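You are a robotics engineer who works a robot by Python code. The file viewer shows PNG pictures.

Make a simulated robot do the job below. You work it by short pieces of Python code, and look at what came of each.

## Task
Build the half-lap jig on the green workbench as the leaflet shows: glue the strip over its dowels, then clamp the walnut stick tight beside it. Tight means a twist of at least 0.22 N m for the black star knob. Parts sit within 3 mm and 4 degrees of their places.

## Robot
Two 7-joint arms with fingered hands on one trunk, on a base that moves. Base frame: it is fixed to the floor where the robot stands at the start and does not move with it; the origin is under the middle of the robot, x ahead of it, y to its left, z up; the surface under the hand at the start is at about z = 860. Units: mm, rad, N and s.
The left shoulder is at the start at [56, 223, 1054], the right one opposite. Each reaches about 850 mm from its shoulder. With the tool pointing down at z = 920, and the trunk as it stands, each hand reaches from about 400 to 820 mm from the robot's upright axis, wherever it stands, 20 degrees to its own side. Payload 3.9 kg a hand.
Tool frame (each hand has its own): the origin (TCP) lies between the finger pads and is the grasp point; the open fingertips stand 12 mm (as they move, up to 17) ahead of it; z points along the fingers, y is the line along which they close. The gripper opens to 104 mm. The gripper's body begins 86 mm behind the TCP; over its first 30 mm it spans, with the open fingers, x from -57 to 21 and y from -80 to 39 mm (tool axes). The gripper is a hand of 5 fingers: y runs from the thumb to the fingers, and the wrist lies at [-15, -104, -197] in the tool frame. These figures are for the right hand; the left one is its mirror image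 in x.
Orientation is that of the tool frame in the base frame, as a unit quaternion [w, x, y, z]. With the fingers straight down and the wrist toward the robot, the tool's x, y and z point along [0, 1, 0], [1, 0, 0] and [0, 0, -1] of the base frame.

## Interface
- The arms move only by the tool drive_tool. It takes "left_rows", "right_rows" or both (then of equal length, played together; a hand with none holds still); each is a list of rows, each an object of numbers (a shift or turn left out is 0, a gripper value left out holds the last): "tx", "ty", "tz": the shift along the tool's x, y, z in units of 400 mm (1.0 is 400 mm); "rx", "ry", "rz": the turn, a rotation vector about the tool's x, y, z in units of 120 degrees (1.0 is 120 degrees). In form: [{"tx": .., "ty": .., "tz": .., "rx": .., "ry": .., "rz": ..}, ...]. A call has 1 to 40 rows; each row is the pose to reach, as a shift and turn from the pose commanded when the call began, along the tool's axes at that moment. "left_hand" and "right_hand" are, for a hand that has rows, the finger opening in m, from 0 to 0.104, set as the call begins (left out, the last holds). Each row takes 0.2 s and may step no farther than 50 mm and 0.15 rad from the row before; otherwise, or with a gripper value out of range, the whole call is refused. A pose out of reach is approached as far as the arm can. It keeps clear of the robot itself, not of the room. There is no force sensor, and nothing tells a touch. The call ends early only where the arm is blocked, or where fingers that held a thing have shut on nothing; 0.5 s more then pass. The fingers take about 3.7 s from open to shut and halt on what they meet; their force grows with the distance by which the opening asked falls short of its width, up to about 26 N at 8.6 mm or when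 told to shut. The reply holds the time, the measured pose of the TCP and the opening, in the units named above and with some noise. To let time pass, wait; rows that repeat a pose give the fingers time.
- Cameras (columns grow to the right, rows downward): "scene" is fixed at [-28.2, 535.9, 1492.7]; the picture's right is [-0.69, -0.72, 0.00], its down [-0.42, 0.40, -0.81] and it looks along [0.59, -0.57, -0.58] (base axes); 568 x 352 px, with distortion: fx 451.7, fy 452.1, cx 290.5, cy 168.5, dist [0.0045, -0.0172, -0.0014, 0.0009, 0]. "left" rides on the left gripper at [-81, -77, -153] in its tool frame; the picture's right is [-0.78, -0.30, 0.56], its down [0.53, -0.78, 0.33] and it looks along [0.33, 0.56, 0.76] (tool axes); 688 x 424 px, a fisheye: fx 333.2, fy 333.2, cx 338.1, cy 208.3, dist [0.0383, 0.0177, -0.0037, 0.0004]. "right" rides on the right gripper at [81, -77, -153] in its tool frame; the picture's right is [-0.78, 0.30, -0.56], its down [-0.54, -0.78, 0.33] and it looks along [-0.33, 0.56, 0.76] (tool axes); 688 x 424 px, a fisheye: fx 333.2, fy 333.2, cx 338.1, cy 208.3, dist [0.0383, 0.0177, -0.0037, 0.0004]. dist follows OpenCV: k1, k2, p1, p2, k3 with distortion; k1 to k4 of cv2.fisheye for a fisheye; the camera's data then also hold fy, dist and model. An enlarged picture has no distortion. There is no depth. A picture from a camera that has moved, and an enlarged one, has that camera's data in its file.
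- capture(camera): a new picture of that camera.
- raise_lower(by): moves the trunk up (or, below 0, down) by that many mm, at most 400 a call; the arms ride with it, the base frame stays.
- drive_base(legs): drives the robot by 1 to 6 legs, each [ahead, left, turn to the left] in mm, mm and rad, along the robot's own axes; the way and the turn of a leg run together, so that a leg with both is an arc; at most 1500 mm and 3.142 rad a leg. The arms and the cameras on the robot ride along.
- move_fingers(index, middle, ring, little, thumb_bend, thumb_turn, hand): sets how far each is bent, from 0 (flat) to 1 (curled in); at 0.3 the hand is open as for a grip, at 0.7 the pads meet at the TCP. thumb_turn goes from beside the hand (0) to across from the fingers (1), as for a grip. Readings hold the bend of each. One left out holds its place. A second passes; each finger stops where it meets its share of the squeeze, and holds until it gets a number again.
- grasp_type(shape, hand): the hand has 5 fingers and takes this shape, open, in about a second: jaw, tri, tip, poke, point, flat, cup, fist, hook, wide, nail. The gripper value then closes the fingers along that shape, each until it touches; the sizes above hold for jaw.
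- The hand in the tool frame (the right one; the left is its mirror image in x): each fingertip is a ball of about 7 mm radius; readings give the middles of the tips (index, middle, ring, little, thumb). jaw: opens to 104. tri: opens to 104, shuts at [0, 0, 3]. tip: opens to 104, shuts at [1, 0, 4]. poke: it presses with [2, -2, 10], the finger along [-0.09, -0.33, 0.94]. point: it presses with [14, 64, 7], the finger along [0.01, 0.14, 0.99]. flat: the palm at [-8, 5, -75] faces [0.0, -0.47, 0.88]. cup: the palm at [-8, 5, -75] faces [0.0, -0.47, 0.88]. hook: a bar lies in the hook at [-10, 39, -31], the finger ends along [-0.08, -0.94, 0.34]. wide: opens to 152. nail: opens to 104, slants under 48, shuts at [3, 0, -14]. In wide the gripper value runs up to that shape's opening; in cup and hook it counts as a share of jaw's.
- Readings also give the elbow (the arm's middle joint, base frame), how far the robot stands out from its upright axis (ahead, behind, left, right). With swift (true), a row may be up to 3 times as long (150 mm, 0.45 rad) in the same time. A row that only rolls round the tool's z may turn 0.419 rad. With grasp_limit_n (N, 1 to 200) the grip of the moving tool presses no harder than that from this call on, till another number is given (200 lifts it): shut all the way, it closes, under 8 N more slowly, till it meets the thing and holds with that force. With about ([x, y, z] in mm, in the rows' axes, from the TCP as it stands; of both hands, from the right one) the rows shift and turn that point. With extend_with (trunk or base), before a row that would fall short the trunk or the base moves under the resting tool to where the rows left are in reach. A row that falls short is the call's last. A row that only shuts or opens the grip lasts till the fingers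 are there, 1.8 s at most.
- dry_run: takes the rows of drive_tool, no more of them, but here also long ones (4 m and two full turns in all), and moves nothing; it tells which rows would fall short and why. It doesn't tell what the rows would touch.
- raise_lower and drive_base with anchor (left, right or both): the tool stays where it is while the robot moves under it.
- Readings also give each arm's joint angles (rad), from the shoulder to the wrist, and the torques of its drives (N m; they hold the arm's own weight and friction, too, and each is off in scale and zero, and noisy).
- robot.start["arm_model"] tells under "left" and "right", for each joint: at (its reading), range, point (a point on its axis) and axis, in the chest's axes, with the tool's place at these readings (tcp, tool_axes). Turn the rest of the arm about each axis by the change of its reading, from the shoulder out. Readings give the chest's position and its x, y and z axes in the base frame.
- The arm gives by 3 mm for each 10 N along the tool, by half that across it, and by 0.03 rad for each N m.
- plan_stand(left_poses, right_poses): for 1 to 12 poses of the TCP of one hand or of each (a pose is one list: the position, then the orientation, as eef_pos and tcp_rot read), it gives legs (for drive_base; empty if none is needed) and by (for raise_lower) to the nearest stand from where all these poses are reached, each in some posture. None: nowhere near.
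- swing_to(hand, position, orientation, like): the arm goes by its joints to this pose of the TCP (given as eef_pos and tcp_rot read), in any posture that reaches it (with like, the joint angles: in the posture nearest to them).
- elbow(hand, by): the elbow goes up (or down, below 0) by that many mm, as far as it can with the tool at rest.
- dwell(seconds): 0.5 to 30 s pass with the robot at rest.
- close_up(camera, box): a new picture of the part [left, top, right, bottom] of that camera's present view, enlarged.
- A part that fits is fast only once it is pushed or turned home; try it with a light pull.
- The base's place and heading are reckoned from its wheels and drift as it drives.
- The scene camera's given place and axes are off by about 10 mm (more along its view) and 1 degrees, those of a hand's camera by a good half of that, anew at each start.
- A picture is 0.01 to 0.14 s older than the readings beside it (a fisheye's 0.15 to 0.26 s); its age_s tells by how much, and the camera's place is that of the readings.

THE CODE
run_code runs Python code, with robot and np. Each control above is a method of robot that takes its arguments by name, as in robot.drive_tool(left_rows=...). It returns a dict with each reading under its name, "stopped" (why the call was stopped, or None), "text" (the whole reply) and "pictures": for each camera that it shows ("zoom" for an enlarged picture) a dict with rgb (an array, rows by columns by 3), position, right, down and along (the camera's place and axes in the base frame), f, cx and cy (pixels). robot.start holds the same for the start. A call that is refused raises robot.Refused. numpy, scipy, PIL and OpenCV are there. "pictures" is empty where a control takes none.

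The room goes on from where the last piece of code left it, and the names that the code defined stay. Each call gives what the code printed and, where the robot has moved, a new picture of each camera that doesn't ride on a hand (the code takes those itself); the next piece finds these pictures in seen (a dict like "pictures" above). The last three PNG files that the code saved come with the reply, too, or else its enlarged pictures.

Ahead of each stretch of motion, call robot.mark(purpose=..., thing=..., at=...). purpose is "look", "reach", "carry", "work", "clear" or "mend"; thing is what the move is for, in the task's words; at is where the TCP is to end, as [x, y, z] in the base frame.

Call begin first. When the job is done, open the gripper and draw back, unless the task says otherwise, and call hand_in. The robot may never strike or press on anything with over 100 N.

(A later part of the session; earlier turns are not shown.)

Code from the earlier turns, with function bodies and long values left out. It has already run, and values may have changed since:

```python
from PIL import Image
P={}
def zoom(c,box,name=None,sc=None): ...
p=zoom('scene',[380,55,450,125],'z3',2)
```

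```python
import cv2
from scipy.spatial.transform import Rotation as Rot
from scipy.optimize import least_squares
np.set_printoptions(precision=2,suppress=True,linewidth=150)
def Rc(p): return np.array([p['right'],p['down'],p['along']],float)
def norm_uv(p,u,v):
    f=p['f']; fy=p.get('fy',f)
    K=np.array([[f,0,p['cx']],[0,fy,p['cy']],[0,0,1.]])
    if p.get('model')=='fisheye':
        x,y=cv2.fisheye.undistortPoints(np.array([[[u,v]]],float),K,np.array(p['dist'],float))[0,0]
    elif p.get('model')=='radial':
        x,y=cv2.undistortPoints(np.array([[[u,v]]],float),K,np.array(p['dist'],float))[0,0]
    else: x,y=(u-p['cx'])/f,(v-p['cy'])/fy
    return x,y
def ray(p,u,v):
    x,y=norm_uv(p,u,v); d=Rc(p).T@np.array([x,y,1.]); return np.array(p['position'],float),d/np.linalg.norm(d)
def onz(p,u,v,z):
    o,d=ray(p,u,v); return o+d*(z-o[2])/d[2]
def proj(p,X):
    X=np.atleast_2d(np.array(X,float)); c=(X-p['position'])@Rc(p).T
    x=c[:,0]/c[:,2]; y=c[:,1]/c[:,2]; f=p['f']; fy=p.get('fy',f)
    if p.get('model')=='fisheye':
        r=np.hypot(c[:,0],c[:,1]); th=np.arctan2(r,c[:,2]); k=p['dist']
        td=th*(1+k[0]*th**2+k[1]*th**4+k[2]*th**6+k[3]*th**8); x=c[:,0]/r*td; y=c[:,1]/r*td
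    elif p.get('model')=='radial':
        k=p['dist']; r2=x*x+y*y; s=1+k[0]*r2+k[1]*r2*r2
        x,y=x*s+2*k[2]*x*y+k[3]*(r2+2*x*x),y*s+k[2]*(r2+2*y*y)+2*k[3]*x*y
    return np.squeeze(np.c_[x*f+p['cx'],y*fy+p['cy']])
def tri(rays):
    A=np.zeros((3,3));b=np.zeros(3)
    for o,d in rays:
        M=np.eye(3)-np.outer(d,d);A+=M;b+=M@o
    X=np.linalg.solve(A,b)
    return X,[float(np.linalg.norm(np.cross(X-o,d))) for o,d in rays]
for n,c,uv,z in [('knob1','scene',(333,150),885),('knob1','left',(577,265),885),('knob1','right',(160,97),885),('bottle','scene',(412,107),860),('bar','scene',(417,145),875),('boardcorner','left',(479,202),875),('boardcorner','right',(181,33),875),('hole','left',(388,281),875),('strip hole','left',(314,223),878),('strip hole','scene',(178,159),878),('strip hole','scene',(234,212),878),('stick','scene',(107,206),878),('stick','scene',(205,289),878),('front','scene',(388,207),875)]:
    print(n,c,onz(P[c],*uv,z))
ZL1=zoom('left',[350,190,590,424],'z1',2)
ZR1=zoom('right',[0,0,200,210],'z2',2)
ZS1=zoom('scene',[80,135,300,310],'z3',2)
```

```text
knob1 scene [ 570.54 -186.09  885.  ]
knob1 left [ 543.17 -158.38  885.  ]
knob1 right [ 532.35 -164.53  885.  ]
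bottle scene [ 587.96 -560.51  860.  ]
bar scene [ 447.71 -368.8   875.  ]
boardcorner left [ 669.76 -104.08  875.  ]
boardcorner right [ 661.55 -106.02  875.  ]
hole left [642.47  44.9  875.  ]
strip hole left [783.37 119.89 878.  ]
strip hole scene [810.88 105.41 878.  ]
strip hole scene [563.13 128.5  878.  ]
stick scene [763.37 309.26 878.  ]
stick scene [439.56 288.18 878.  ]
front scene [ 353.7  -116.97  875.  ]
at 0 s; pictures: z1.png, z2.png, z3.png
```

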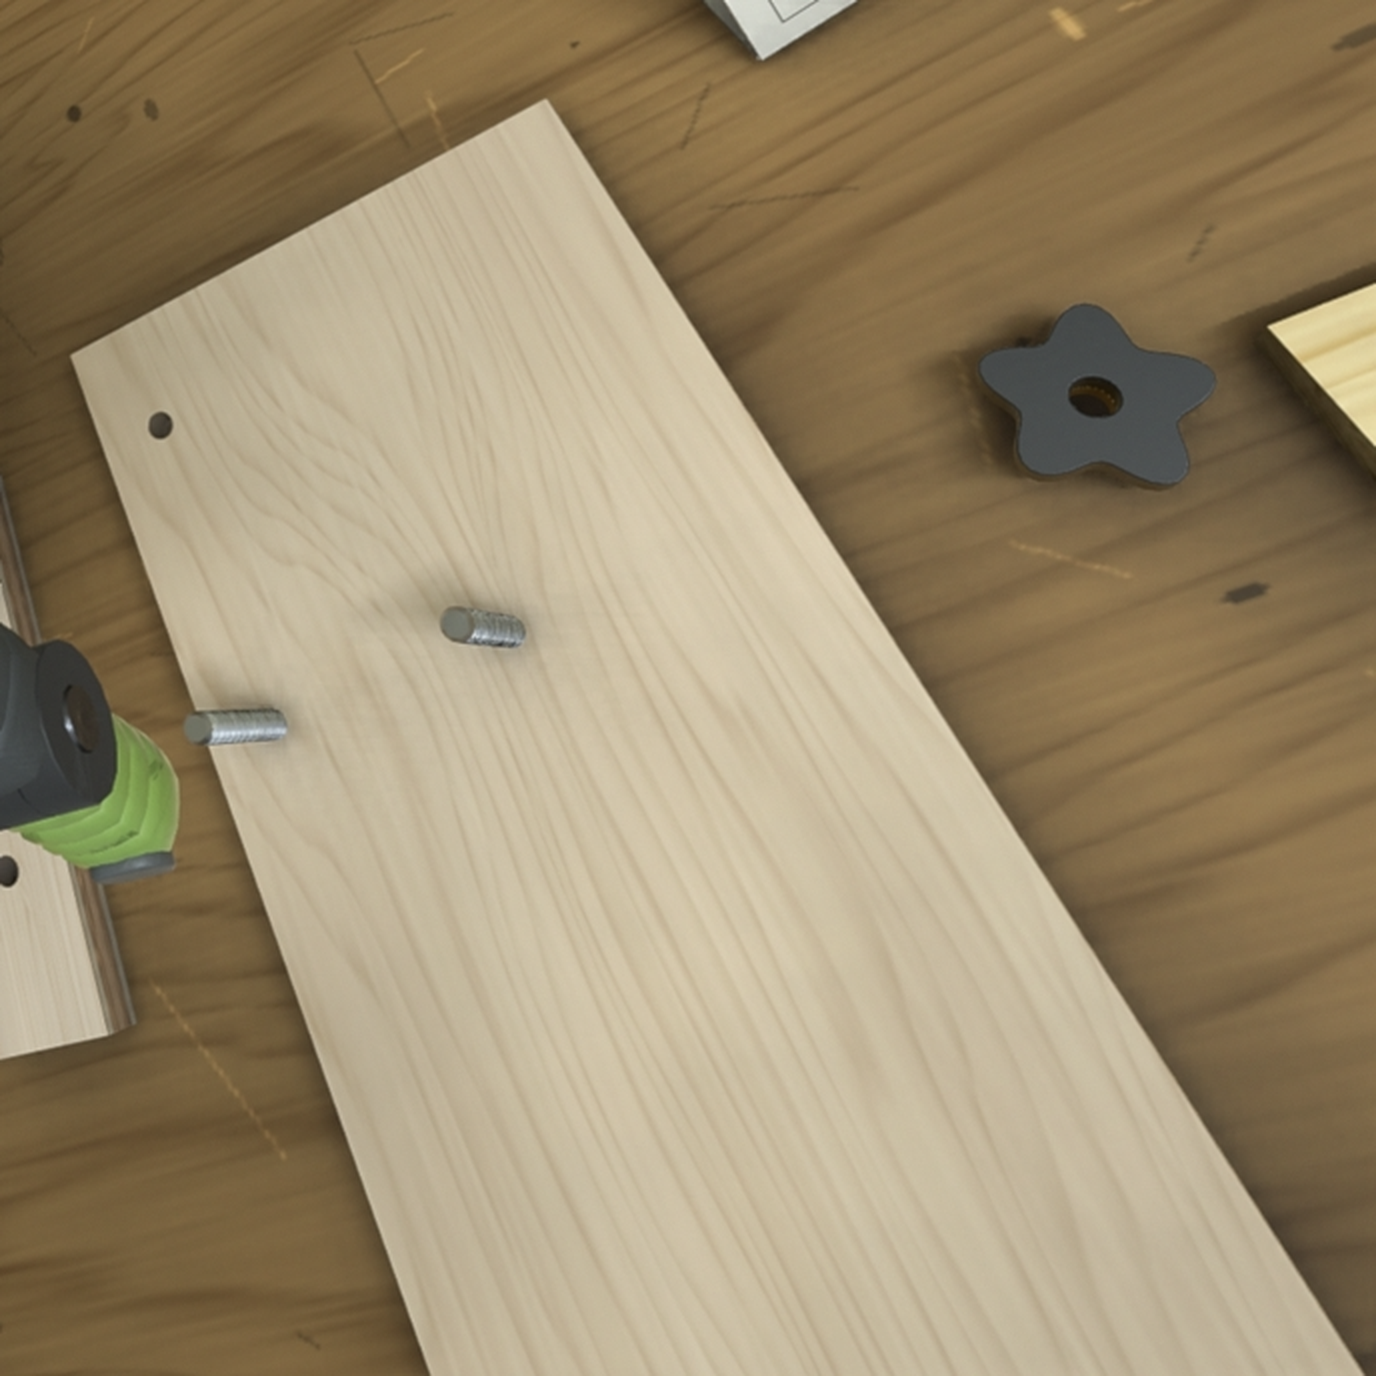

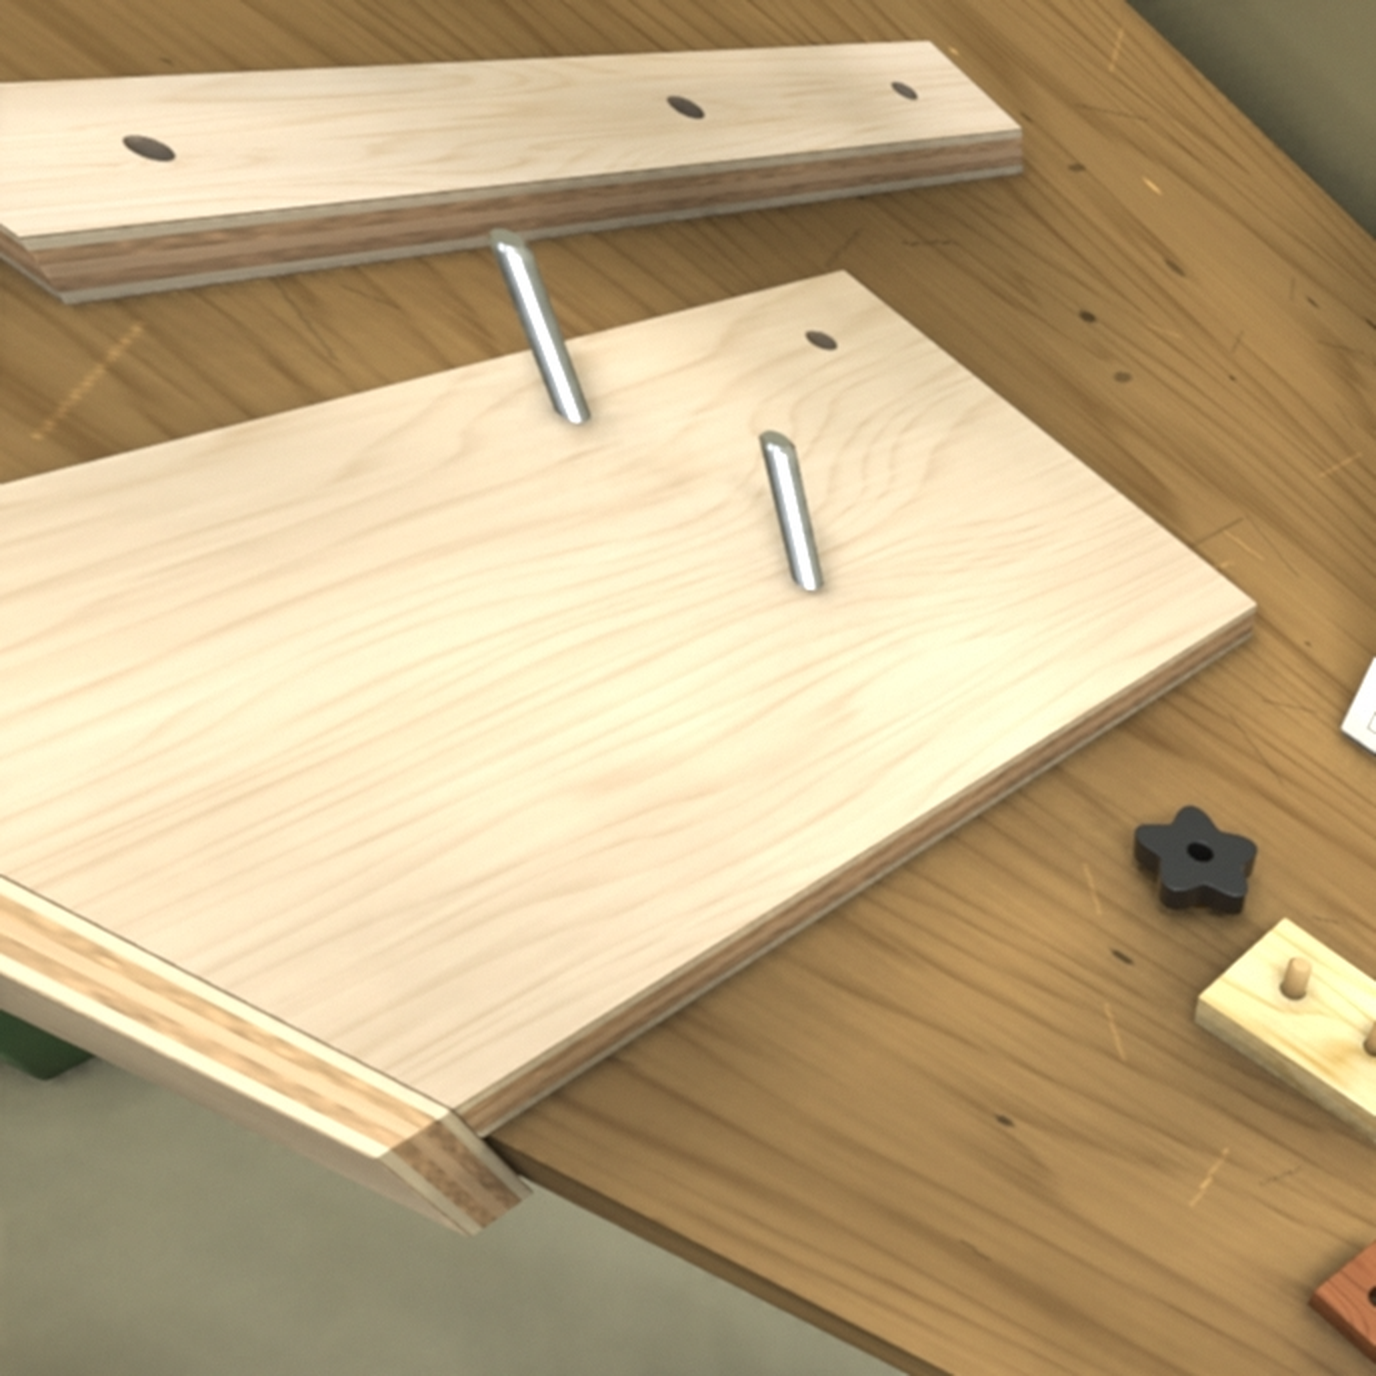

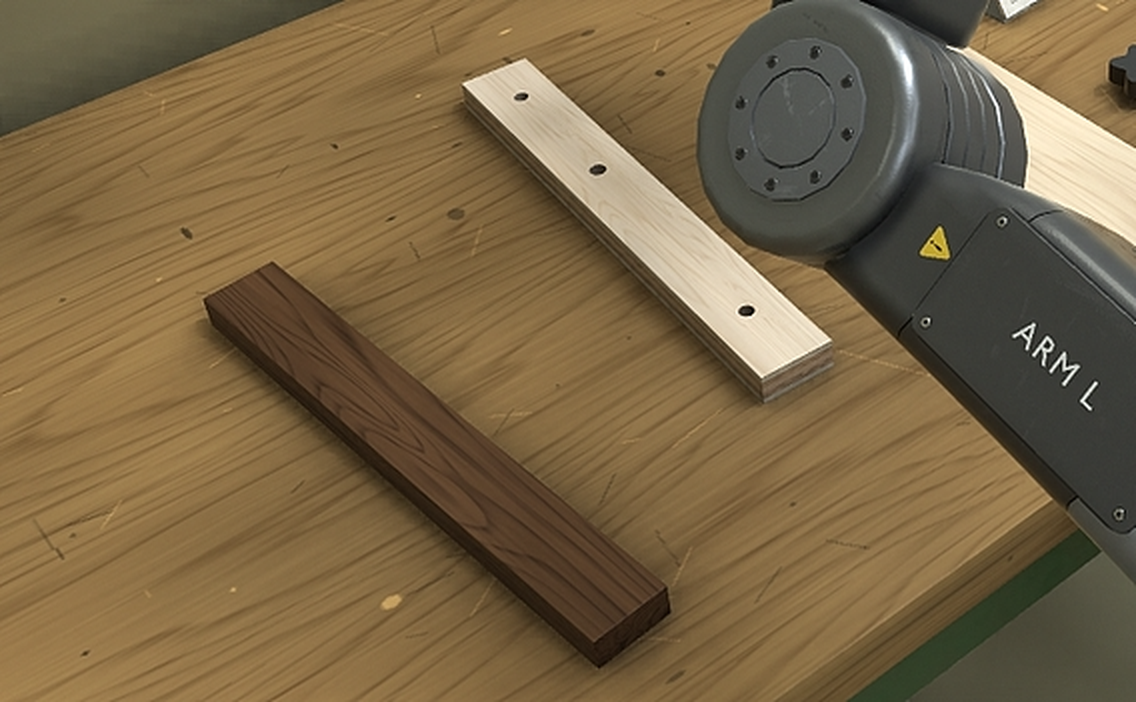

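```python
import time
for i in range(3):
    t=time.time(); r=robot.capture(camera='right'); print(r.keys(), time.time()-t); p=r['pictures']['right']; print(p['position'],p['right'].tolist(),p['along'].tolist())
r=robot.dry_run(right_rows=[{'tz':0.1}]); print(r)
print([m for m in dir(robot) if not m.startswith('_')])
p=zoom('right',[330,190,410,260],'z1',1.5);print(p['f'])
p=zoom('scene',[400,58,435,82],'z2',1.5);print(p['f'])
```

```text
dict_keys(['stopped', 'text', 'taken', 'pictures']) 1.6509416103363037
[ 275.1 -294.7 1258.8] [0.2963, -0.7771, 0.5553] [0.5547, -0.3333, -0.7624]
dict_keys(['stopped', 'text', 'taken', 'pictures']) 1.4619157314300537
[ 275.1 -294.7 1258.8] [0.2963, -0.7771, 0.5553] [0.5547, -0.3333, -0.7624]
dict_keys(['stopped', 'text', 'taken', 'pictures']) 0.4426894187927246
[ 275.1 -294.7 1258.8] [0.2963, -0.7771, 0.5553] [0.5547, -0.3333, -0.7624]
{'stopped': None, 'text': 'every row is in reach\nright fingertips at the last pose, as now bent (base frame): [[406.0, -369.0, 1064.0], [407.0, -386.0, 1063.0], [407.0, -403.0, 1067.0], [405.0, -418.0, 1086.0], [289.0, -375.0, 1065.0]]', 'every row is in reach': '', 'right fingertips at the last pose, as now bent (base frame)': [[406.0, -369.0, 1064.0], [407.0, -386.0, 1063.0], [407.0, -403.0, 1067.0], [405.0, -418.0, 1086.0], [289.0, -375.0, 1065.0]], 'pictures': {}}
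['Refused', 'start']
2566.5
6630.0
at 0 s; pictures: scene, z1.png, z2.png
```

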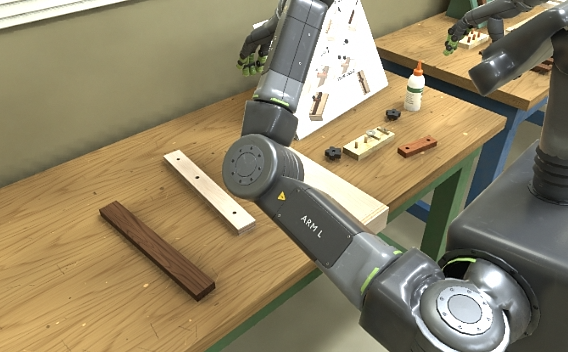

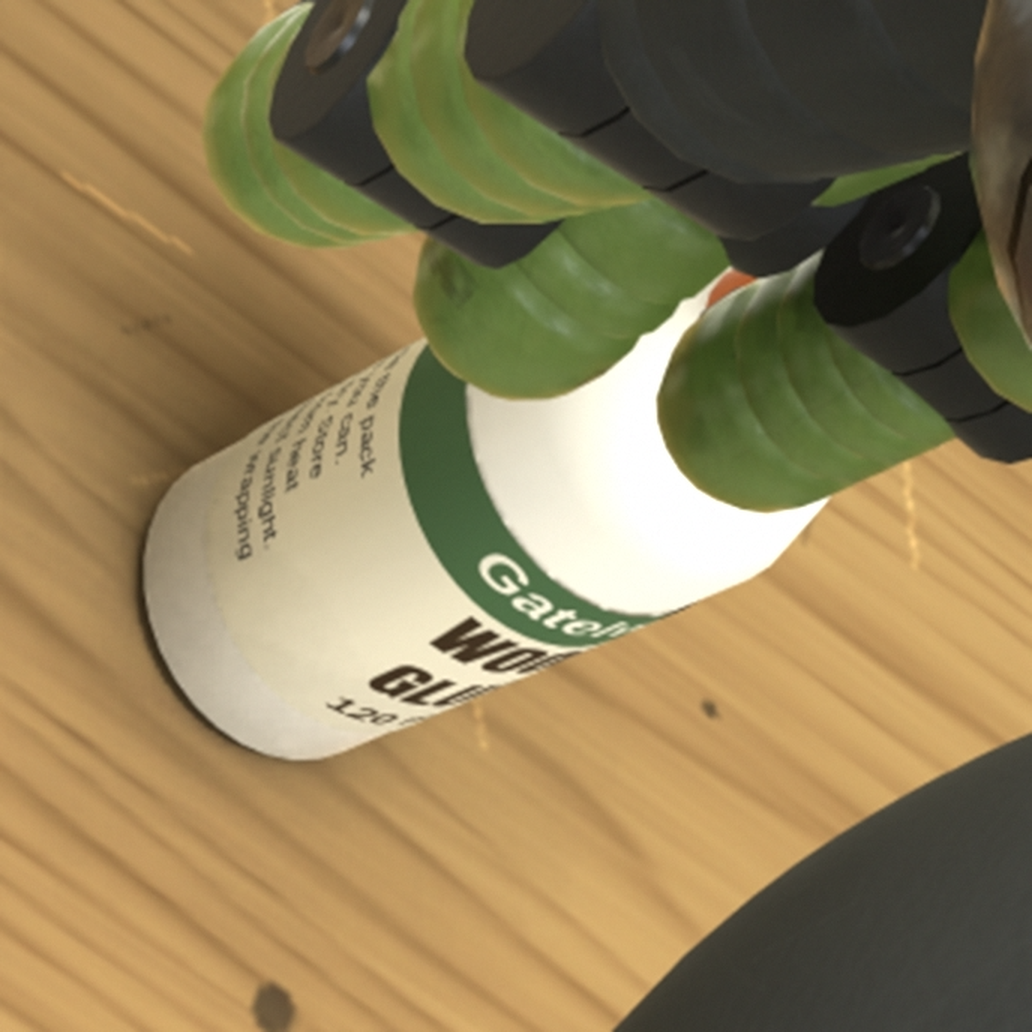

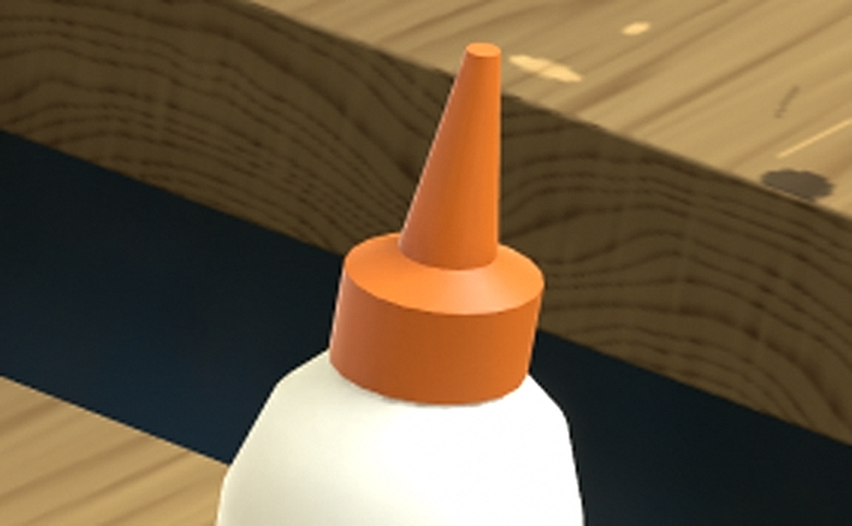

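```python
CORR={c:np.zeros(6) for c in ['scene','left','right']}  # rot (rad, cam axes), shift (mm, cam axes)
def fix(p,corr=None):
    c=(CORR[p['cam']] if corr is None else corr)
    R0=Rc(p['raw'] if 'raw' in p else p).T; U,_,Vt=np.linalg.svd(R0); R0=U@Vt
    pos0=np.array((p['raw'] if 'raw' in p else p)['position'],float)
    R=R0@Rot.from_rotvec(c[:3]).as_matrix()
    q=dict(p); 
    if 'raw' not in p: q['raw']={k:p[k] for k in['position','right','down','along']}
    q['position']=pos0+R0@c[3:6]; q['right'],q['down'],q['along']=R.T
    return q
def cap(c):
    p=robot.capture(camera=c)['pictures'][c]; p['cam']=c; return fix(p)
def zoom(c,box,name=None,sc=None):
    p=robot.close_up(camera=c,box=[int(round(b)) for b in box])['pictures']['zoom']; p['cam']=c; p=fix(p)
    if name: save(p['rgb'],name,sc)
    return p
def save(a,name,sc=None):
    im=Image.fromarray(a)
    if sc: im=im.resize((int(im.width*sc),int(im.height*sc)),Image.BICUBIC)
    im.save(name+'.png')
SZ={'scene':(568,352),'left':(688,424),'right':(688,424)}
def tiles(c,box,w,h):
    out=[]
    nx=int(np.ceil((box[2]-box[0])/w/0.95)); ny=int(np.ceil((box[3]-box[1])/h/0.95))
    for y in np.linspace(box[1],box[3]-h,ny):
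        for x in np.linspace(box[0],box[2]-w,nx):
            try: out.append(zoom(c,[x,y,x+w,y+h]))
            except robot.Refused as e: print('ref',x,y,e)
    return out
def ortho(ps,z,xr,yr,res):
    # picture up = +x, picture left = +y
    xs=np.arange(xr[1],xr[0],-res); ys=np.arange(yr[1],yr[0],-res)
    Y,X=np.meshgrid(ys,xs); W=np.c_[X.ravel(),Y.ravel(),np.full(X.size,z)]
    out=np.zeros(X.shape+(3,),np.uint8); best=np.full(X.shape,-1e9)
    for p in ps:
        p=fix(p); uv=proj(p,W); u=uv[:,0].reshape(X.shape).astype(np.float32); v=uv[:,1].reshape(X.shape).astype(np.float32)
        H,Wd=p['rgb'].shape[:2]; m=np.minimum(np.minimum(u,Wd-1-u),np.minimum(v,H-1-v))
        m[(((W-p['position'])@p['along'])<1).reshape(X.shape)]=-1
        ok=(m>0)&(m>best)
        if not ok.any(): continue
        im=cv2.remap(p['rgb'],u,v,cv2.INTER_LINEAR); out[ok]=im[ok]; best[ok]=m[ok]
    return out
def grid(im,xr,yr,res,step=50):
    im=im.copy()
    for x in np.arange(np.ceil(xr[0]/step)*step,xr[1],step):
        v=int(round((xr[1]-x)/res)); cv2.line(im,(0,v),(12,v),(255,0,0),1); cv2.putText(im,'%g'%x,(14,v+4),0,0.4,(255,0,0),1)
        for y in np.arange(np.ceil(yr[0]/step)*step,yr[1],step):
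            u=int(round((yr[1]-y)/res)); cv2.drawMarker(im,(u,v),(0,0,255),cv2.MARKER_CROSS,5,1)
    for y in np.arange(np.ceil(yr[0]/step)*step,yr[1],step):
        u=int(round((yr[1]-y)/res)); cv2.line(im,(u,0),(u,10),(255,0,0),1); cv2.putText(im,'%g'%y,(u-14,22),0,0.4,(255,0,0),1)
    return im
t=time.time()
T0={'scene':tiles('scene',[60,60,510,320],94,58),'left':tiles('left',[230,60,688,424],110,110),'right':tiles('right',[0,0,420,390],110,110)}
print(time.time()-t,[len(v) for v in T0.values()])
for c in T0: save(grid(ortho(T0[c],860,(320,900),(-620,380),0.7),(320,900),(-620,380),0.7),'o_'+c)
```

```text
61.474148750305176 [30, 20, 20]
at 0 s; pictures: o_scene.png, o_left.png, o_right.png
```

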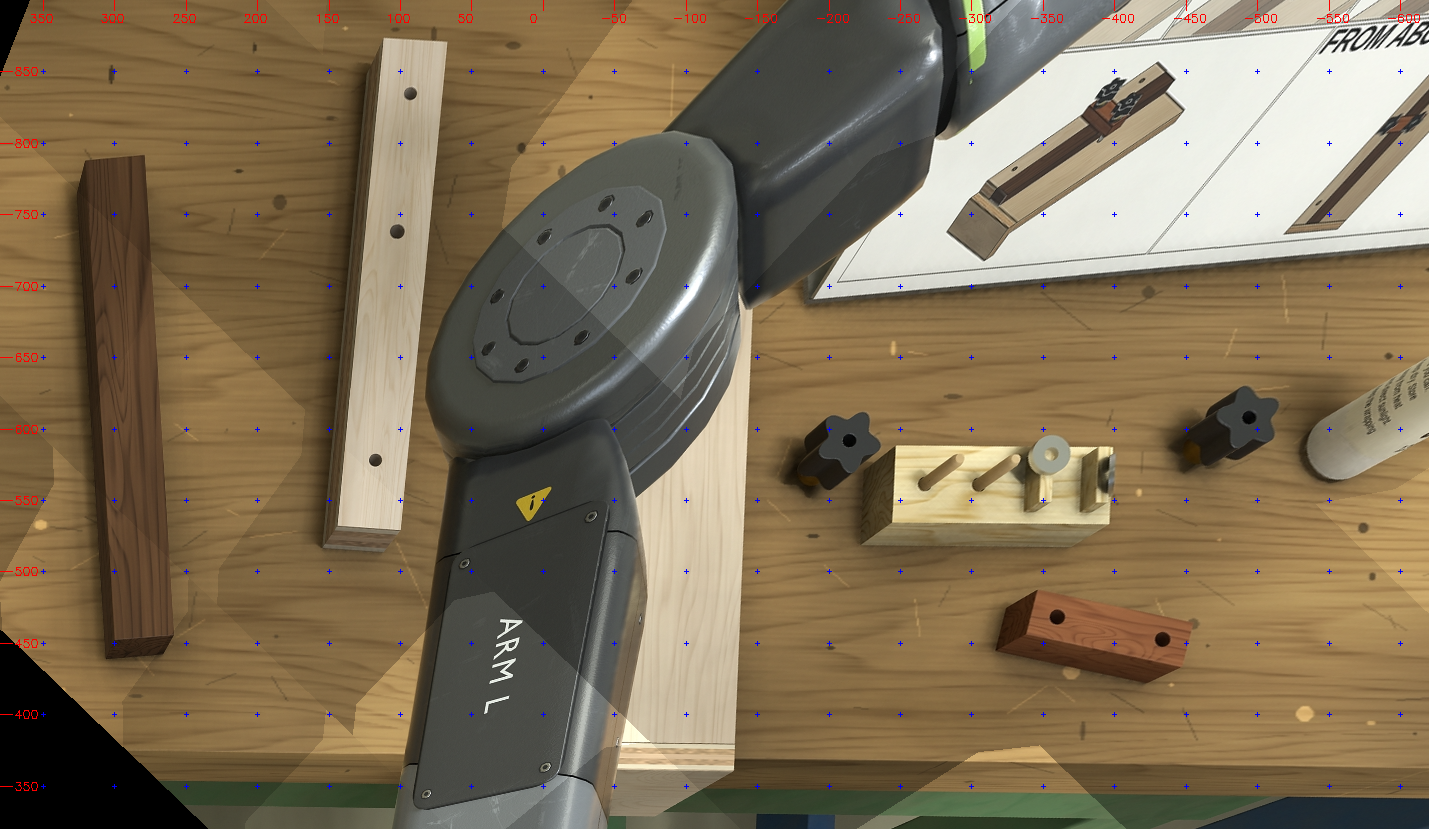

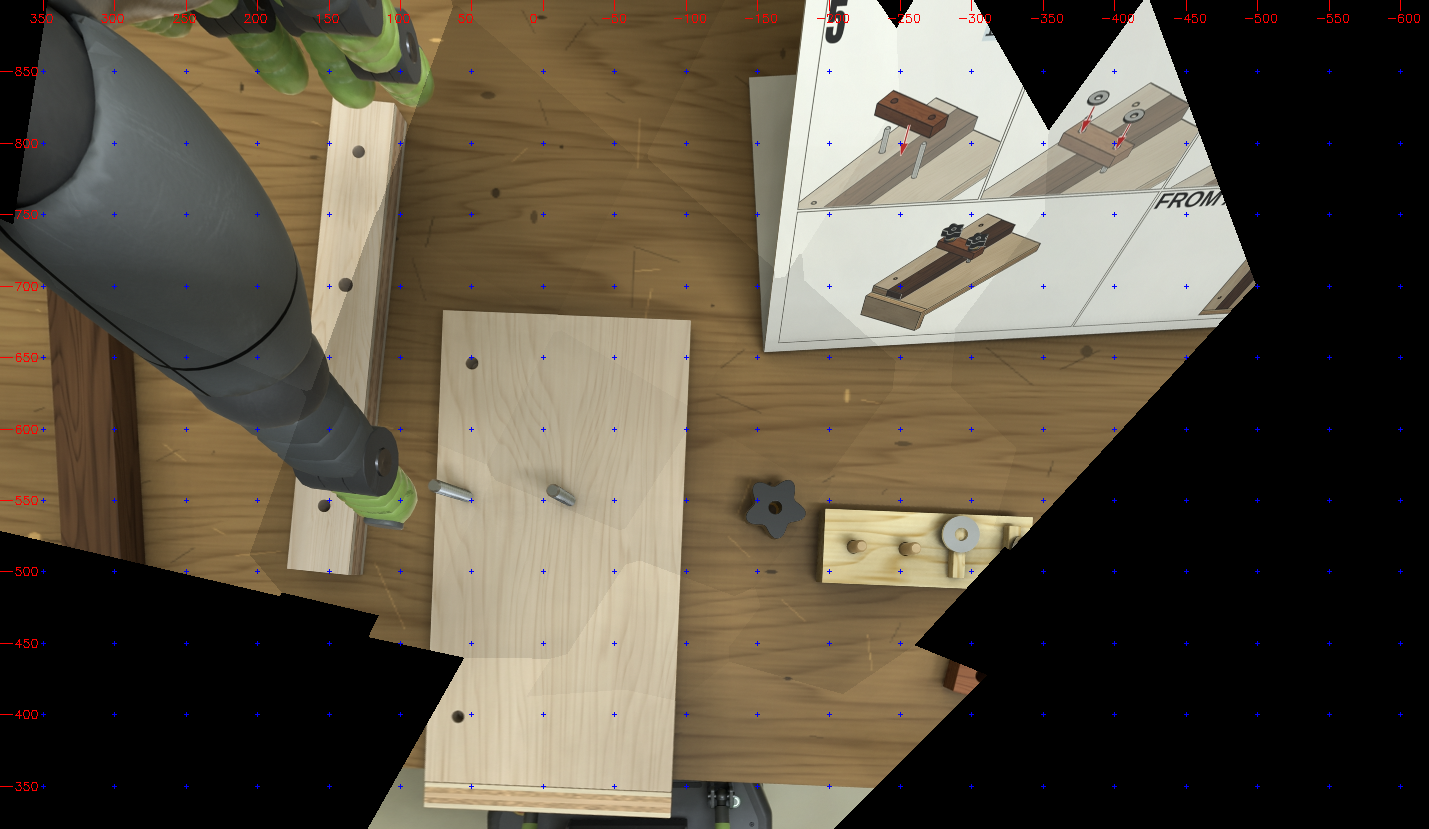

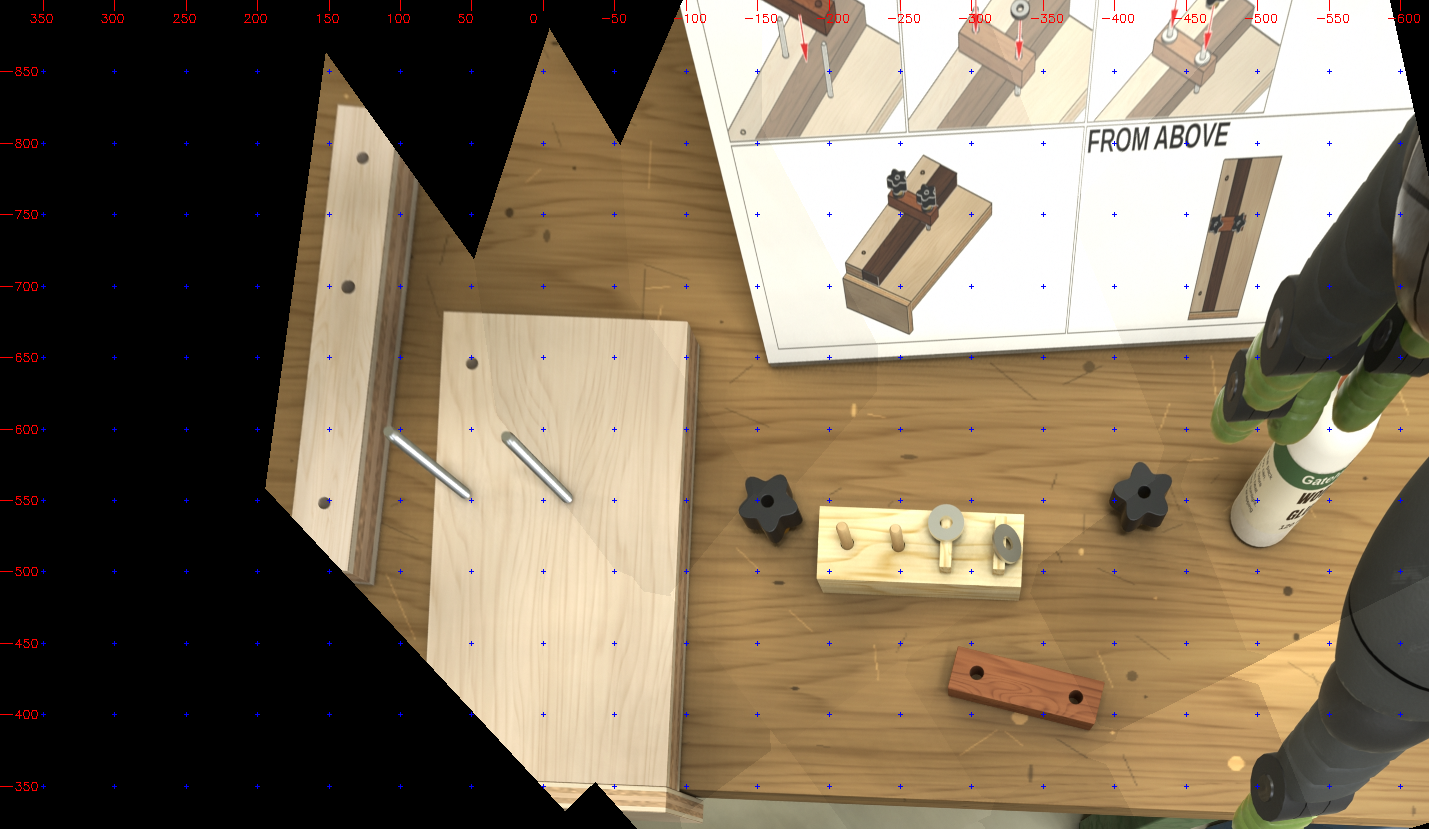

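```python
def bestpic(ps,X):
    b=None;bm=-1e9
    for p in ps:
        p=fix(p)
        if (np.array(X)-p['position'])@p['along']<1: continue
        u,v=proj(p,X);H,W=p['rgb'].shape[:2];m=min(u,W-1-u,v,H-1-v)
        if m>bm: bm=m;b=p
    return b,bm
def patch(p,X,half,res):
    return ortho([p],X[2],(X[0]-half,X[0]+half),(X[1]-half,X[1]+half),res)
def hp(im,s=12):
    g=np.log(cv2.cvtColor(im,cv2.COLOR_RGB2GRAY).astype(np.float32)+10); g=cv2.GaussianBlur(g,(0,0),1.5); return g
def match(pr,Xr,pq,Xq,half=8,srch=4,res=0.2):
    a=hp(patch(pr,Xr,half,res)); b=hp(patch(pq,Xq,half+srch,res))
    m=cv2.matchTemplate(b,a,cv2.TM_CCOEFF_NORMED); _,sc,_,(i,j)=cv2.minMaxLoc(m)
    di=dj=0
    if 0<i<m.shape[1]-1 and 0<j<m.shape[0]-1:
        di=0.5*(m[j,i-1]-m[j,i+1])/(m[j,i-1]-2*m[j,i]+m[j,i+1]); dj=0.5*(m[j-1,i]-m[j+1,i])/(m[j-1,i]-2*m[j,i]+m[j+1,i])
    else: sc=0
    return np.array([Xq[0]+srch-(j+dj)*res,Xq[1]+srch-(i+di)*res,Xq[2]]),sc
OBS=[]  # (point name, view name, cam, raw pose, normalised xy)
def addobs(n,vn,p,u,v):
    p=fix(p); OBS.append((n,vn,p['cam'],p['raw'],np.array(norm_uv(p,u,v))))
F={'bA':(842,(521,148),(495,192),(509,212)),'bB':(842,None,(534,216),(547,236)),'bC':(842,(893,348),(847,395),(854,410)),'bD':(842,(813,536),(771,572),(779,583)),'bE':(842,(951,400),(903,443),(908,457)),'bF':(842,(1142,296),(1087,351),(1089,367)),'bG':(842,(1363,527),None,(1287,591)),'bH':(842,(1304,713),None,(1236,763)),'bI':(842,(1139,492),None,(1081,552)),'bJ':(842,None,(788,678),(795,688)),'bM':(842,(513,45),(488,95),None),
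's1':(860,(410,93),(358,151),(362,158)),'s2':(860,(397,231),(345,285),(348,287)),'s3':(860,(375,460),(324,505),(324,503)),'r1':(858,(1057,617),None,(976,673)),'r2':(858,(1162,639),None,(1075,697)),'k1':(868,(849,440),(775,507),(767,501)),'k2':(868,(1249,417),None,(1144,492)),'w1':(870,(1050,454),(961,534),(946,523)),'h1':(860,None,(472,363),(472,363))}
for n,(z,*uv) in F.items():
    vs=[]
    for c,q in zip(['scene','left','right'],uv):
        if q is None: continue
        X=np.array([900-0.7*q[1],380-0.7*q[0],860]); p,m=bestpic(T0[c],X); X=onz(p,*proj(p,X),z); vs.append((c,p,X))
    c,pr,Xr=vs[-1]; addobs(n,c+'0',pr,*proj(pr,Xr)); s=''
    for c,p,X in vs[:-1]:
        X2,sc=match(pr,Xr,p,X); s+=f' {c} {sc:.2f} {X2-X}'
        if sc>0.6: addobs(n,c+'0',p,*proj(p,X2))
    print(n,s)
PT={}
def BA(verbose=True,vs_t=0.5,vs_r=0.0015):
    names=sorted({o[0] for o in OBS}); names=[n for n in names if len({o[1] for o in OBS if o[0]==n})>1]
    obs=[o for o in OBS if o[0] in names]
    views=sorted({o[1] for o in obs if o[2]!='scene'}); cams=['scene','left','right']
    R0=[];p0=[]
    for o in obs:
        U,_,Vt=np.linalg.svd(Rc(o[3]).T);R0.append(U@Vt);p0.append(o[3]['position'])
    R0=np.array(R0);p0=np.array(p0,float); d0=np.array([[*o[4],1] for o in obs]); d0/=np.linalg.norm(d0,axis=1)[:,None]
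    ci=np.array([cams.index(o[2]) for o in obs]); vi=np.array([views.index(o[1]) if o[1] in views else len(views) for o in obs]); ni=np.array([names.index(o[0]) for o in obs])
    def rays(C,V):
        c=C[ci]+np.vstack([V,np.zeros(6)])[vi]
        return p0+np.einsum('nij,nj->ni',R0,c[:,3:]),np.einsum('nij,nj->ni',R0,Rot.from_rotvec(c[:,:3]).apply(d0))
    C=np.array([CORR[c] for c in cams]); V=np.zeros((len(views),6)); o_,d_=rays(C,V)
    X0=np.array([tri(list(zip(o_[ni==i],d_[ni==i])))[0] for i in range(len(names))])
    isb=np.array([n[0]=='b' for n in names]); nv=len(views)
    sC=np.array([[.012]*3+[8,8,15],[.007]*3+[4]*3,[.007]*3+[4]*3])
    def f(x,full=False):
        C=x[:18].reshape(3,6);V=x[18:18+6*nv].reshape(-1,6);zb=x[18+6*nv];X=x[19+6*nv:].reshape(-1,3)
        o,d=rays(C,V); e=X[ni]-o; L=np.linalg.norm(e,axis=1); r=np.cross(e,d)
        if full: return C,V,zb,X,np.linalg.norm(r,axis=1)
        r=r/(0.08+0.00025*L)[:,None]; r=r/(1+(r**2).sum(1)[:,None]/9)**0.25
        ex=[g(dict(zip(cams,C)),dict(zip(names,X)),zb) for g in EXTRA]
        return np.r_[r.ravel(),(C/sC).ravel(),(V/([vs_r]*3+[vs_t]*3)).ravel(),(X[isb,2]-zb)/0.1,np.concatenate(ex) if ex else []]
    s=least_squares(f,np.r_[C.ravel(),V.ravel(),842,X0.ravel()],x_scale='jac')
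    C,V,zb,X,r=f(s.x,True)
    for c,v in zip(cams,C): CORR[c]=v
    PT.update(dict(zip(names,X))); PT['zb']=zb
    global VOFF; VOFF=dict(zip(views,V))
    sd=np.sqrt(np.diag(np.linalg.inv(s.jac.T@s.jac)))
    print('zb %.1f+-%.1f rms %.2f'%(zb,sd[18+6*nv],np.sqrt((r**2).mean())))
    for i,c in enumerate(cams): print(c,np.degrees(CORR[c][:3]),CORR[c][3:],'sd',np.degrees(sd[6*i:6*i+3]),sd[6*i+3:6*i+6])
    if verbose:
        for v in views: print(v,np.degrees(VOFF[v][:3]),VOFF[v][3:])
        for i,n in enumerate(names):
            if verbose>1 or n[0]!='b': print(n,X[i],sd[19+6*nv+3*i:22+6*nv+3*i],r[ni==i])
EXTRA=[]
BA(2)
```

```text
bA  scene 0.99 [ 0.55 -0.19  0.  ] left 1.00 [-0.18 -0.23  0.  ]
bB  left 0.99 [-0.69 -0.13  0.  ]
bC  scene 0.99 [-0.03 -0.35  0.  ] left 1.00 [-0.5  -0.21  0.  ]
bD  scene 0.99 [-0.14 -0.1   0.  ] left 1.00 [ 0.05 -0.27  0.  ]
bE  scene 0.99 [ 2.45 -0.68  0.  ] left 1.00 [-0.54  0.59  0.  ]
bF  scene 0.00 [ 2.2 -4.   0. ] left 1.00 [-0.39  0.26  0.  ]
bG  scene 0.99 [-0.59  0.42  0.  ]
bH  scene 0.98 [-0.25 -0.44  0.  ]
bI  scene 0.98 [-0.51  0.13  0.  ]
bJ  left 1.00 [-0.13  0.2   0.  ]
bM  scene 0.99 [-0.24 -0.11  0.  ]
s1  scene 0.97 [-0.73 -0.05  0.  ] left 0.98 [-0.63 -0.12  0.  ]
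s2  scene 0.97 [-0.62 -0.08  0.  ] left 0.98 [-0.03 -0.34  0.  ]
s3  scene 0.98 [-0.19 -0.15  0.  ] left 0.98 [-0.69 -0.08  0.  ]
r1  scene 0.94 [-0.45  0.48  0.  ]
r2  scene 0.95 [-0.31  0.4   0.  ]
k1  scene 0.98 [-0.31  0.03  0.  ] left 0.94 [-0.18  0.05  0.  ]
k2  scene 0.98 [-0.41  0.1   0.  ]
w1  scene 0.40 [-0.76  1.24  0.  ] left 0.23 [0.33 0.54 0.  ]
h1  left 0.99 [ 0.13 -0.08  0.  ]
zb 855.8+-5.4 rms 0.06
scene [-1.36  0.46  0.52] [-5.68 -0.56  4.27] sd [0.13 0.21 0.15] [4.72 4.43 9.75]
left [-0.48  0.01  0.03] [ 1.73 -0.5   0.27] sd [0.19 0.16 0.21] [2.96 2.91 2.9 ]
right [ 0.49  0.11 -0.04] [-0.34  0.23 -1.75] sd [0.17 0.15 0.2 ] [2.96 3.26 2.85]
left0 [-0.02  0.    0.  ] [ 0.03 -0.01  0.  ]
right0 [ 0.02  0.01 -0.  ] [-0.01  0.   -0.03]
bA [763.05  34.51 855.83] [5.52 4.09 5.43] [0.05 0.1  0.02]
bB [745.83   7.14 855.83] [5.33 3.87 5.43] [0.07 0.03]
bC [ 621.29 -213.58  855.83] [4.13 3.13 5.43] [0.01 0.01 0.01]
bD [ 497.04 -160.91  855.83] [3.2  2.89 5.43] [0.05 0.09 0.03]
bE [ 587.69 -252.37  855.84] [3.87 3.22 5.43] [0.04 0.06 0.03]
bF [ 652.87 -381.28  855.84] [4.56 4.11 5.43] [0.05 0.04]
bG [ 492.89 -522.7   855.83] [3.62 5.28 5.43] [0.02 0.11]
bH [ 370.09 -486.54  855.83] [3.19 4.9  5.43] [0.03 0.13]
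bI [ 520.15 -375.98  855.83] [3.52 3.93 5.43] [0.01 0.04]
bJ [ 422.06 -172.87  855.83] [2.92 2.85 5.43] [0.03 0.03]
bM [831.03  39.85 855.83] [6.27 4.27 5.43] [0.02 0.07]
h1 [637.18  44.14 873.63] [4.27 3.92 5.26] [0. 0.]
k1 [ 540.45 -159.59  877.67] [3.46 2.93 5.2 ] [0.03 0.07 0.03]
k2 [ 547.85 -413.97  877.45] [3.79 4.27 5.28] [0.01 0.03]
r1 [ 427.08 -301.29  871.56] [2.99 3.34 5.26] [0.04 0.16]
r2 [ 411.   -369.03  871.48] [3.04 3.83 5.28] [0.   0.01]
s1 [778.13 120.97 873.79] [5.71 4.8  5.26] [0.05 0.08 0.03]
s2 [689.06 129.52 873.7 ] [4.81 4.7  5.24] [0.03 0.06 0.  ]
s3 [540.47 144.02 873.58] [3.61 4.62 5.22] [0.1  0.08 0.04]
at 0 s; pictures: none, as the robot has not moved
```

```python
def virt(ps,X,half,N=460,up=(0,0,1)):
    if isinstance(ps,dict): ps=[ps]
    p=fix(ps[0]); X=np.array(X,float); a=X-p['position']; L=np.linalg.norm(a); a/=L
    r=np.cross(a,up); r/=np.linalg.norm(r); d=np.cross(a,r); f=N/2/half*L
    q=dict(position=p['position'],right=r,down=d,along=a,f=f,cx=N/2,cy=N/2,src=p,cam=p['cam'])
    u,v=np.meshgrid(np.arange(N),np.arange(N)); W=p['position']+L*(a+((u.ravel()-N/2)/f)[:,None]*r+((v.ravel()-N/2)/f)[:,None]*d)
    out=np.zeros((N,N,3),np.uint8);best=np.zeros((N,N))
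    for p in ps:
        p=fix(p); uv=proj(p,W).astype(np.float32); uu=uv[:,0].reshape(N,N);vv=uv[:,1].reshape(N,N); H,Wd=p['rgb'].shape[:2]
        m=np.minimum(np.minimum(uu,Wd-1-uu),np.minimum(vv,H-1-vv)); ok=m>best
        if ok.any(): out[ok]=cv2.remap(p['rgb'],uu,vv,cv2.INTER_CUBIC)[ok]; best[ok]=m[ok]
    q['rgb']=out; return q
def zoom_at(c,X,half,base=None):
    p=base or cap(c); X=np.array(X,float); u,v=proj(p,X); L=np.linalg.norm(X-p['position']); W,H=SZ[c]
    s=max(1.3*half/L*p['f'],12); sx=s*(1.62 if c=='scene' else 1)
    if not(-s<u<W+s and -s<v<H+s): print(c,'out of view',u,v); return None
    s=min(s,H/2-1); sx=min(sx,W/2-1)
    u=np.clip(u,sx,W-sx); v=np.clip(v,s,H-s)
    return zoom(c,[u-sx,v-s,u+sx,v+s])
def circ(c,r,n=(0,0,1),k=48):
    n=np.array(n,float);n/=np.linalg.norm(n);a=np.cross(n,[1,0,0.01]);a/=np.linalg.norm(a);b=np.cross(n,a);t=np.linspace(0,2*np.pi,k)
    return np.array(c)+r*(np.outer(np.cos(t),a)+np.outer(np.sin(t),b))
def show(vs,name,lines=(),gam=1.0,ticks=True):
    ims=[]
    for q in vs:
        im=(255*(q['rgb']/255.)**gam).astype(np.uint8); N=im.shape[0]
        for l in lines:
            l=np.atleast_2d(l); uv=np.atleast_2d(proj(q,l))
            if len(l)==1: cv2.drawMarker(im,tuple(int(round(x)) for x in uv[0]),(255,0,255),cv2.MARKER_CROSS,7,1)
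            elif len(l)>20:
                for w in uv: cv2.circle(im,tuple(int(x*16) for x in w),8,(255,0,0),-1,cv2.LINE_AA,4)
            else: cv2.polylines(im,[(uv*16).astype(np.int32)],False,(255,0,0),1,cv2.LINE_AA,4)
        cv2.putText(im,q['cam'],(4,N-6),0,0.45,(0,255,255),1); im[:,-1]=255
        ims.append(im)
    save(np.hstack(ims),name)
V={}
def look(X,name,half=20,cams=('scene','left','right'),lines=(),N=460,gam=1.0):
    vs=[]
    for c in cams:
        p=zoom_at(c,X,half)
        if p is not None: vs.append(virt(p,X,half,N))
    V[name]=vs; show(vs,name,lines,gam); return vs
def cray(name,u,v):
    N=V[name][0]['rgb'].shape[0]; i=int(u//N); return ray(V[name][i],u-i*N,v)
def click(name,*uvs): return tri([cray(name,*uv) for uv in uvs])
def clickz(name,uv,z):
    o,d=cray(name,*uv); return o+d*(z-o[2])/d[2]
look([515,-232,885],'a',32); look([518,-303,882],'b',38); look([549,10,900],'c',52);
```

```text
at 0 s; pictures: a.png, b.png, c.png
```

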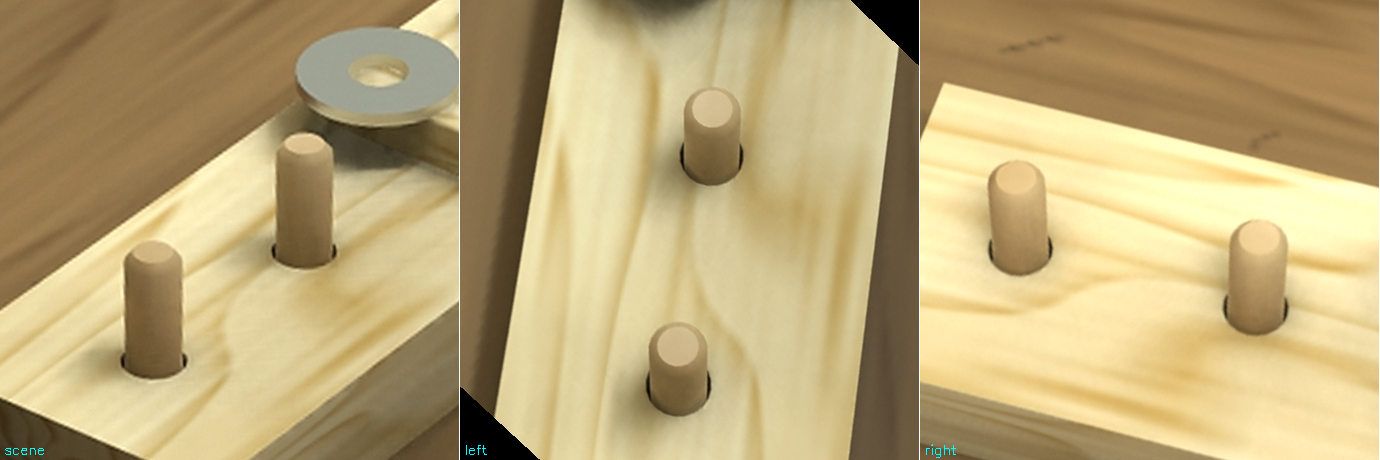

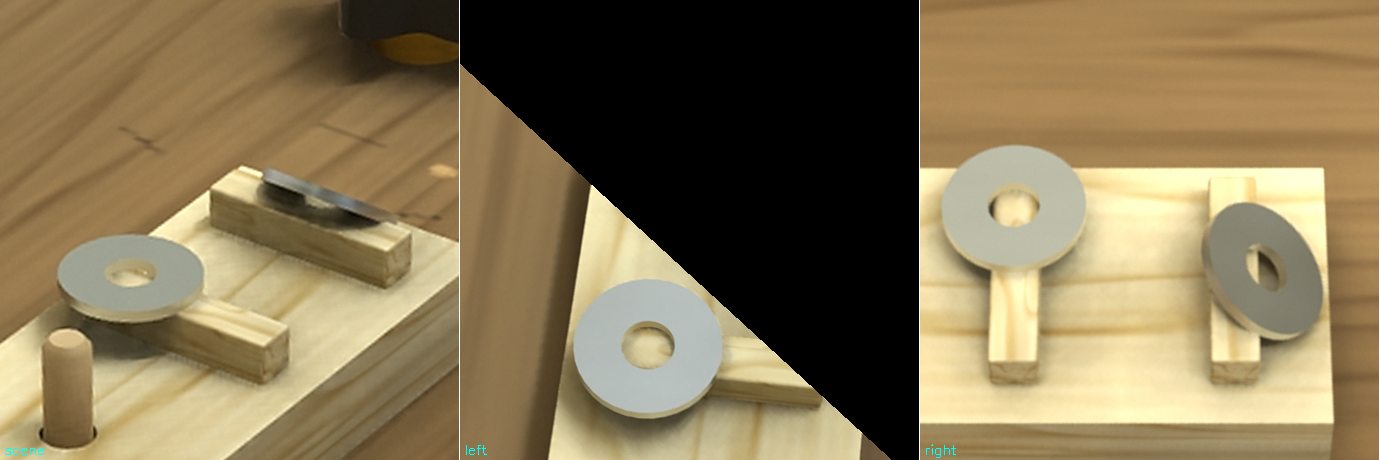

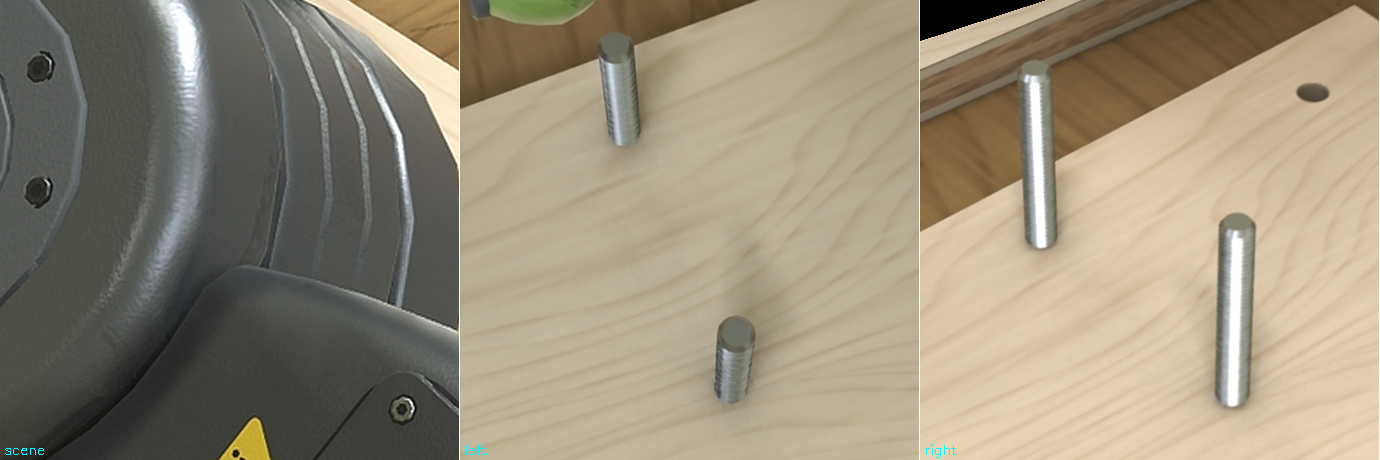

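```python
def clickobs(n,name,vn,*uvs):
    for u,v in uvs:
        N=V[name][0]['rgb'].shape[0]; q=V[name][int(u//N)]; o,d=cray(name,u,v); p=q['src']
        OBS.append((n,p['cam']+vn,p['cam'],p['raw'],np.array(norm_uv(p,*proj(p,o+300*d)))))
    r=click(name,*uvs) if len(uvs)>1 else None; print(n,r); return r
clickobs('d1','a','0',(153,252),(678,348),(1016,179)); clickobs('d2','a','0',(304,144),(712,109),(1259,238))
print('hole d1',click('a',(154,361),(679,386),(1021,250)))
clickobs('w1t','b','0',(131,273),(648,345),(1014,205))
print('rib',click('b',(266,348),(989,361)),click('b',(389,251),(1211,361)), 'holder corner',click('b',(266,384),(991,384)))
clickobs('t1','c','0',(616,46),(1035,68)); clickobs('t2','c','0',(736,332),(1237,223))
print('bolt feet',click('c',(624,132),(1041,239)),click('c',(731,388),(1232,395)))
def qR(q): return Rot.from_quat([q[1],q[2],q[3],q[0]]).as_matrix()
S=robot.start
for h in ['left','right']:
    R=qR(S[h+'_tcp_rot']);t=np.array(S[h+'_eef_pos']); tips=np.array(S[h+'_fingertips'])@R.T+t
    p=cap(h); print(h,'cam in tool',R.T@(p['raw']['position']-t))
    vs=[]
    for i in [0,1,4]:
        z=zoom_at(h,tips[i],22,p); vs.append(virt(z,tips[i],22))
    show(vs,'f'+h,[circ(x,7,x-p['position']) for x in tips]+[x for x in tips])
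```

```text
d1 (array([ 514.62, -212.91,  891.44]), [0.19321880540210734, 0.23586176571537842, 0.1741861663938123])
d2 (array([ 513.41, -247.8 ,  891.45]), [0.08357536665148399, 0.08603262765242196, 0.10555178970924972])
hole d1 (array([ 514.6 , -212.99,  873.49]), [0.14822804217056967, 0.20768302667588437, 0.13755617875433218])
w1t (array([ 522.9 , -280.67,  883.53]), [0.08874549316841536, 0.1012120081546272, 0.11009183029441144])
rib (array([ 494.13, -276.3 ,  881.42]), [0.16242054422358337, 0.16242054422362232]) (array([ 492.69, -311.87,  881.8 ]), [0.07845277905526706, 0.07845277905534026]) holder corner (array([ 493.95, -276.26,  874.53]), [0.03324772775808185, 0.033247727757982876])
t1 (array([547.99,  47.76, 925.08]), [0.10446555653733082, 0.1044655565373311])
t2 (array([545.47, -21.35, 924.45]), [0.026400422724694415, 0.0264004227246895])
bolt feet (array([547.93,  48.05, 872.95]), [0.05509454160822253, 0.05509454160813483]) (array([545.41, -21.67, 873.23]), [0.11501423179420686, 0.11501423179433835])
left cam in tool [ -81.98  -76.52 -152.91]
right cam in tool [  81.73  -73.73 -151.96]
at 0 s; pictures: fleft.png, fright.png
```

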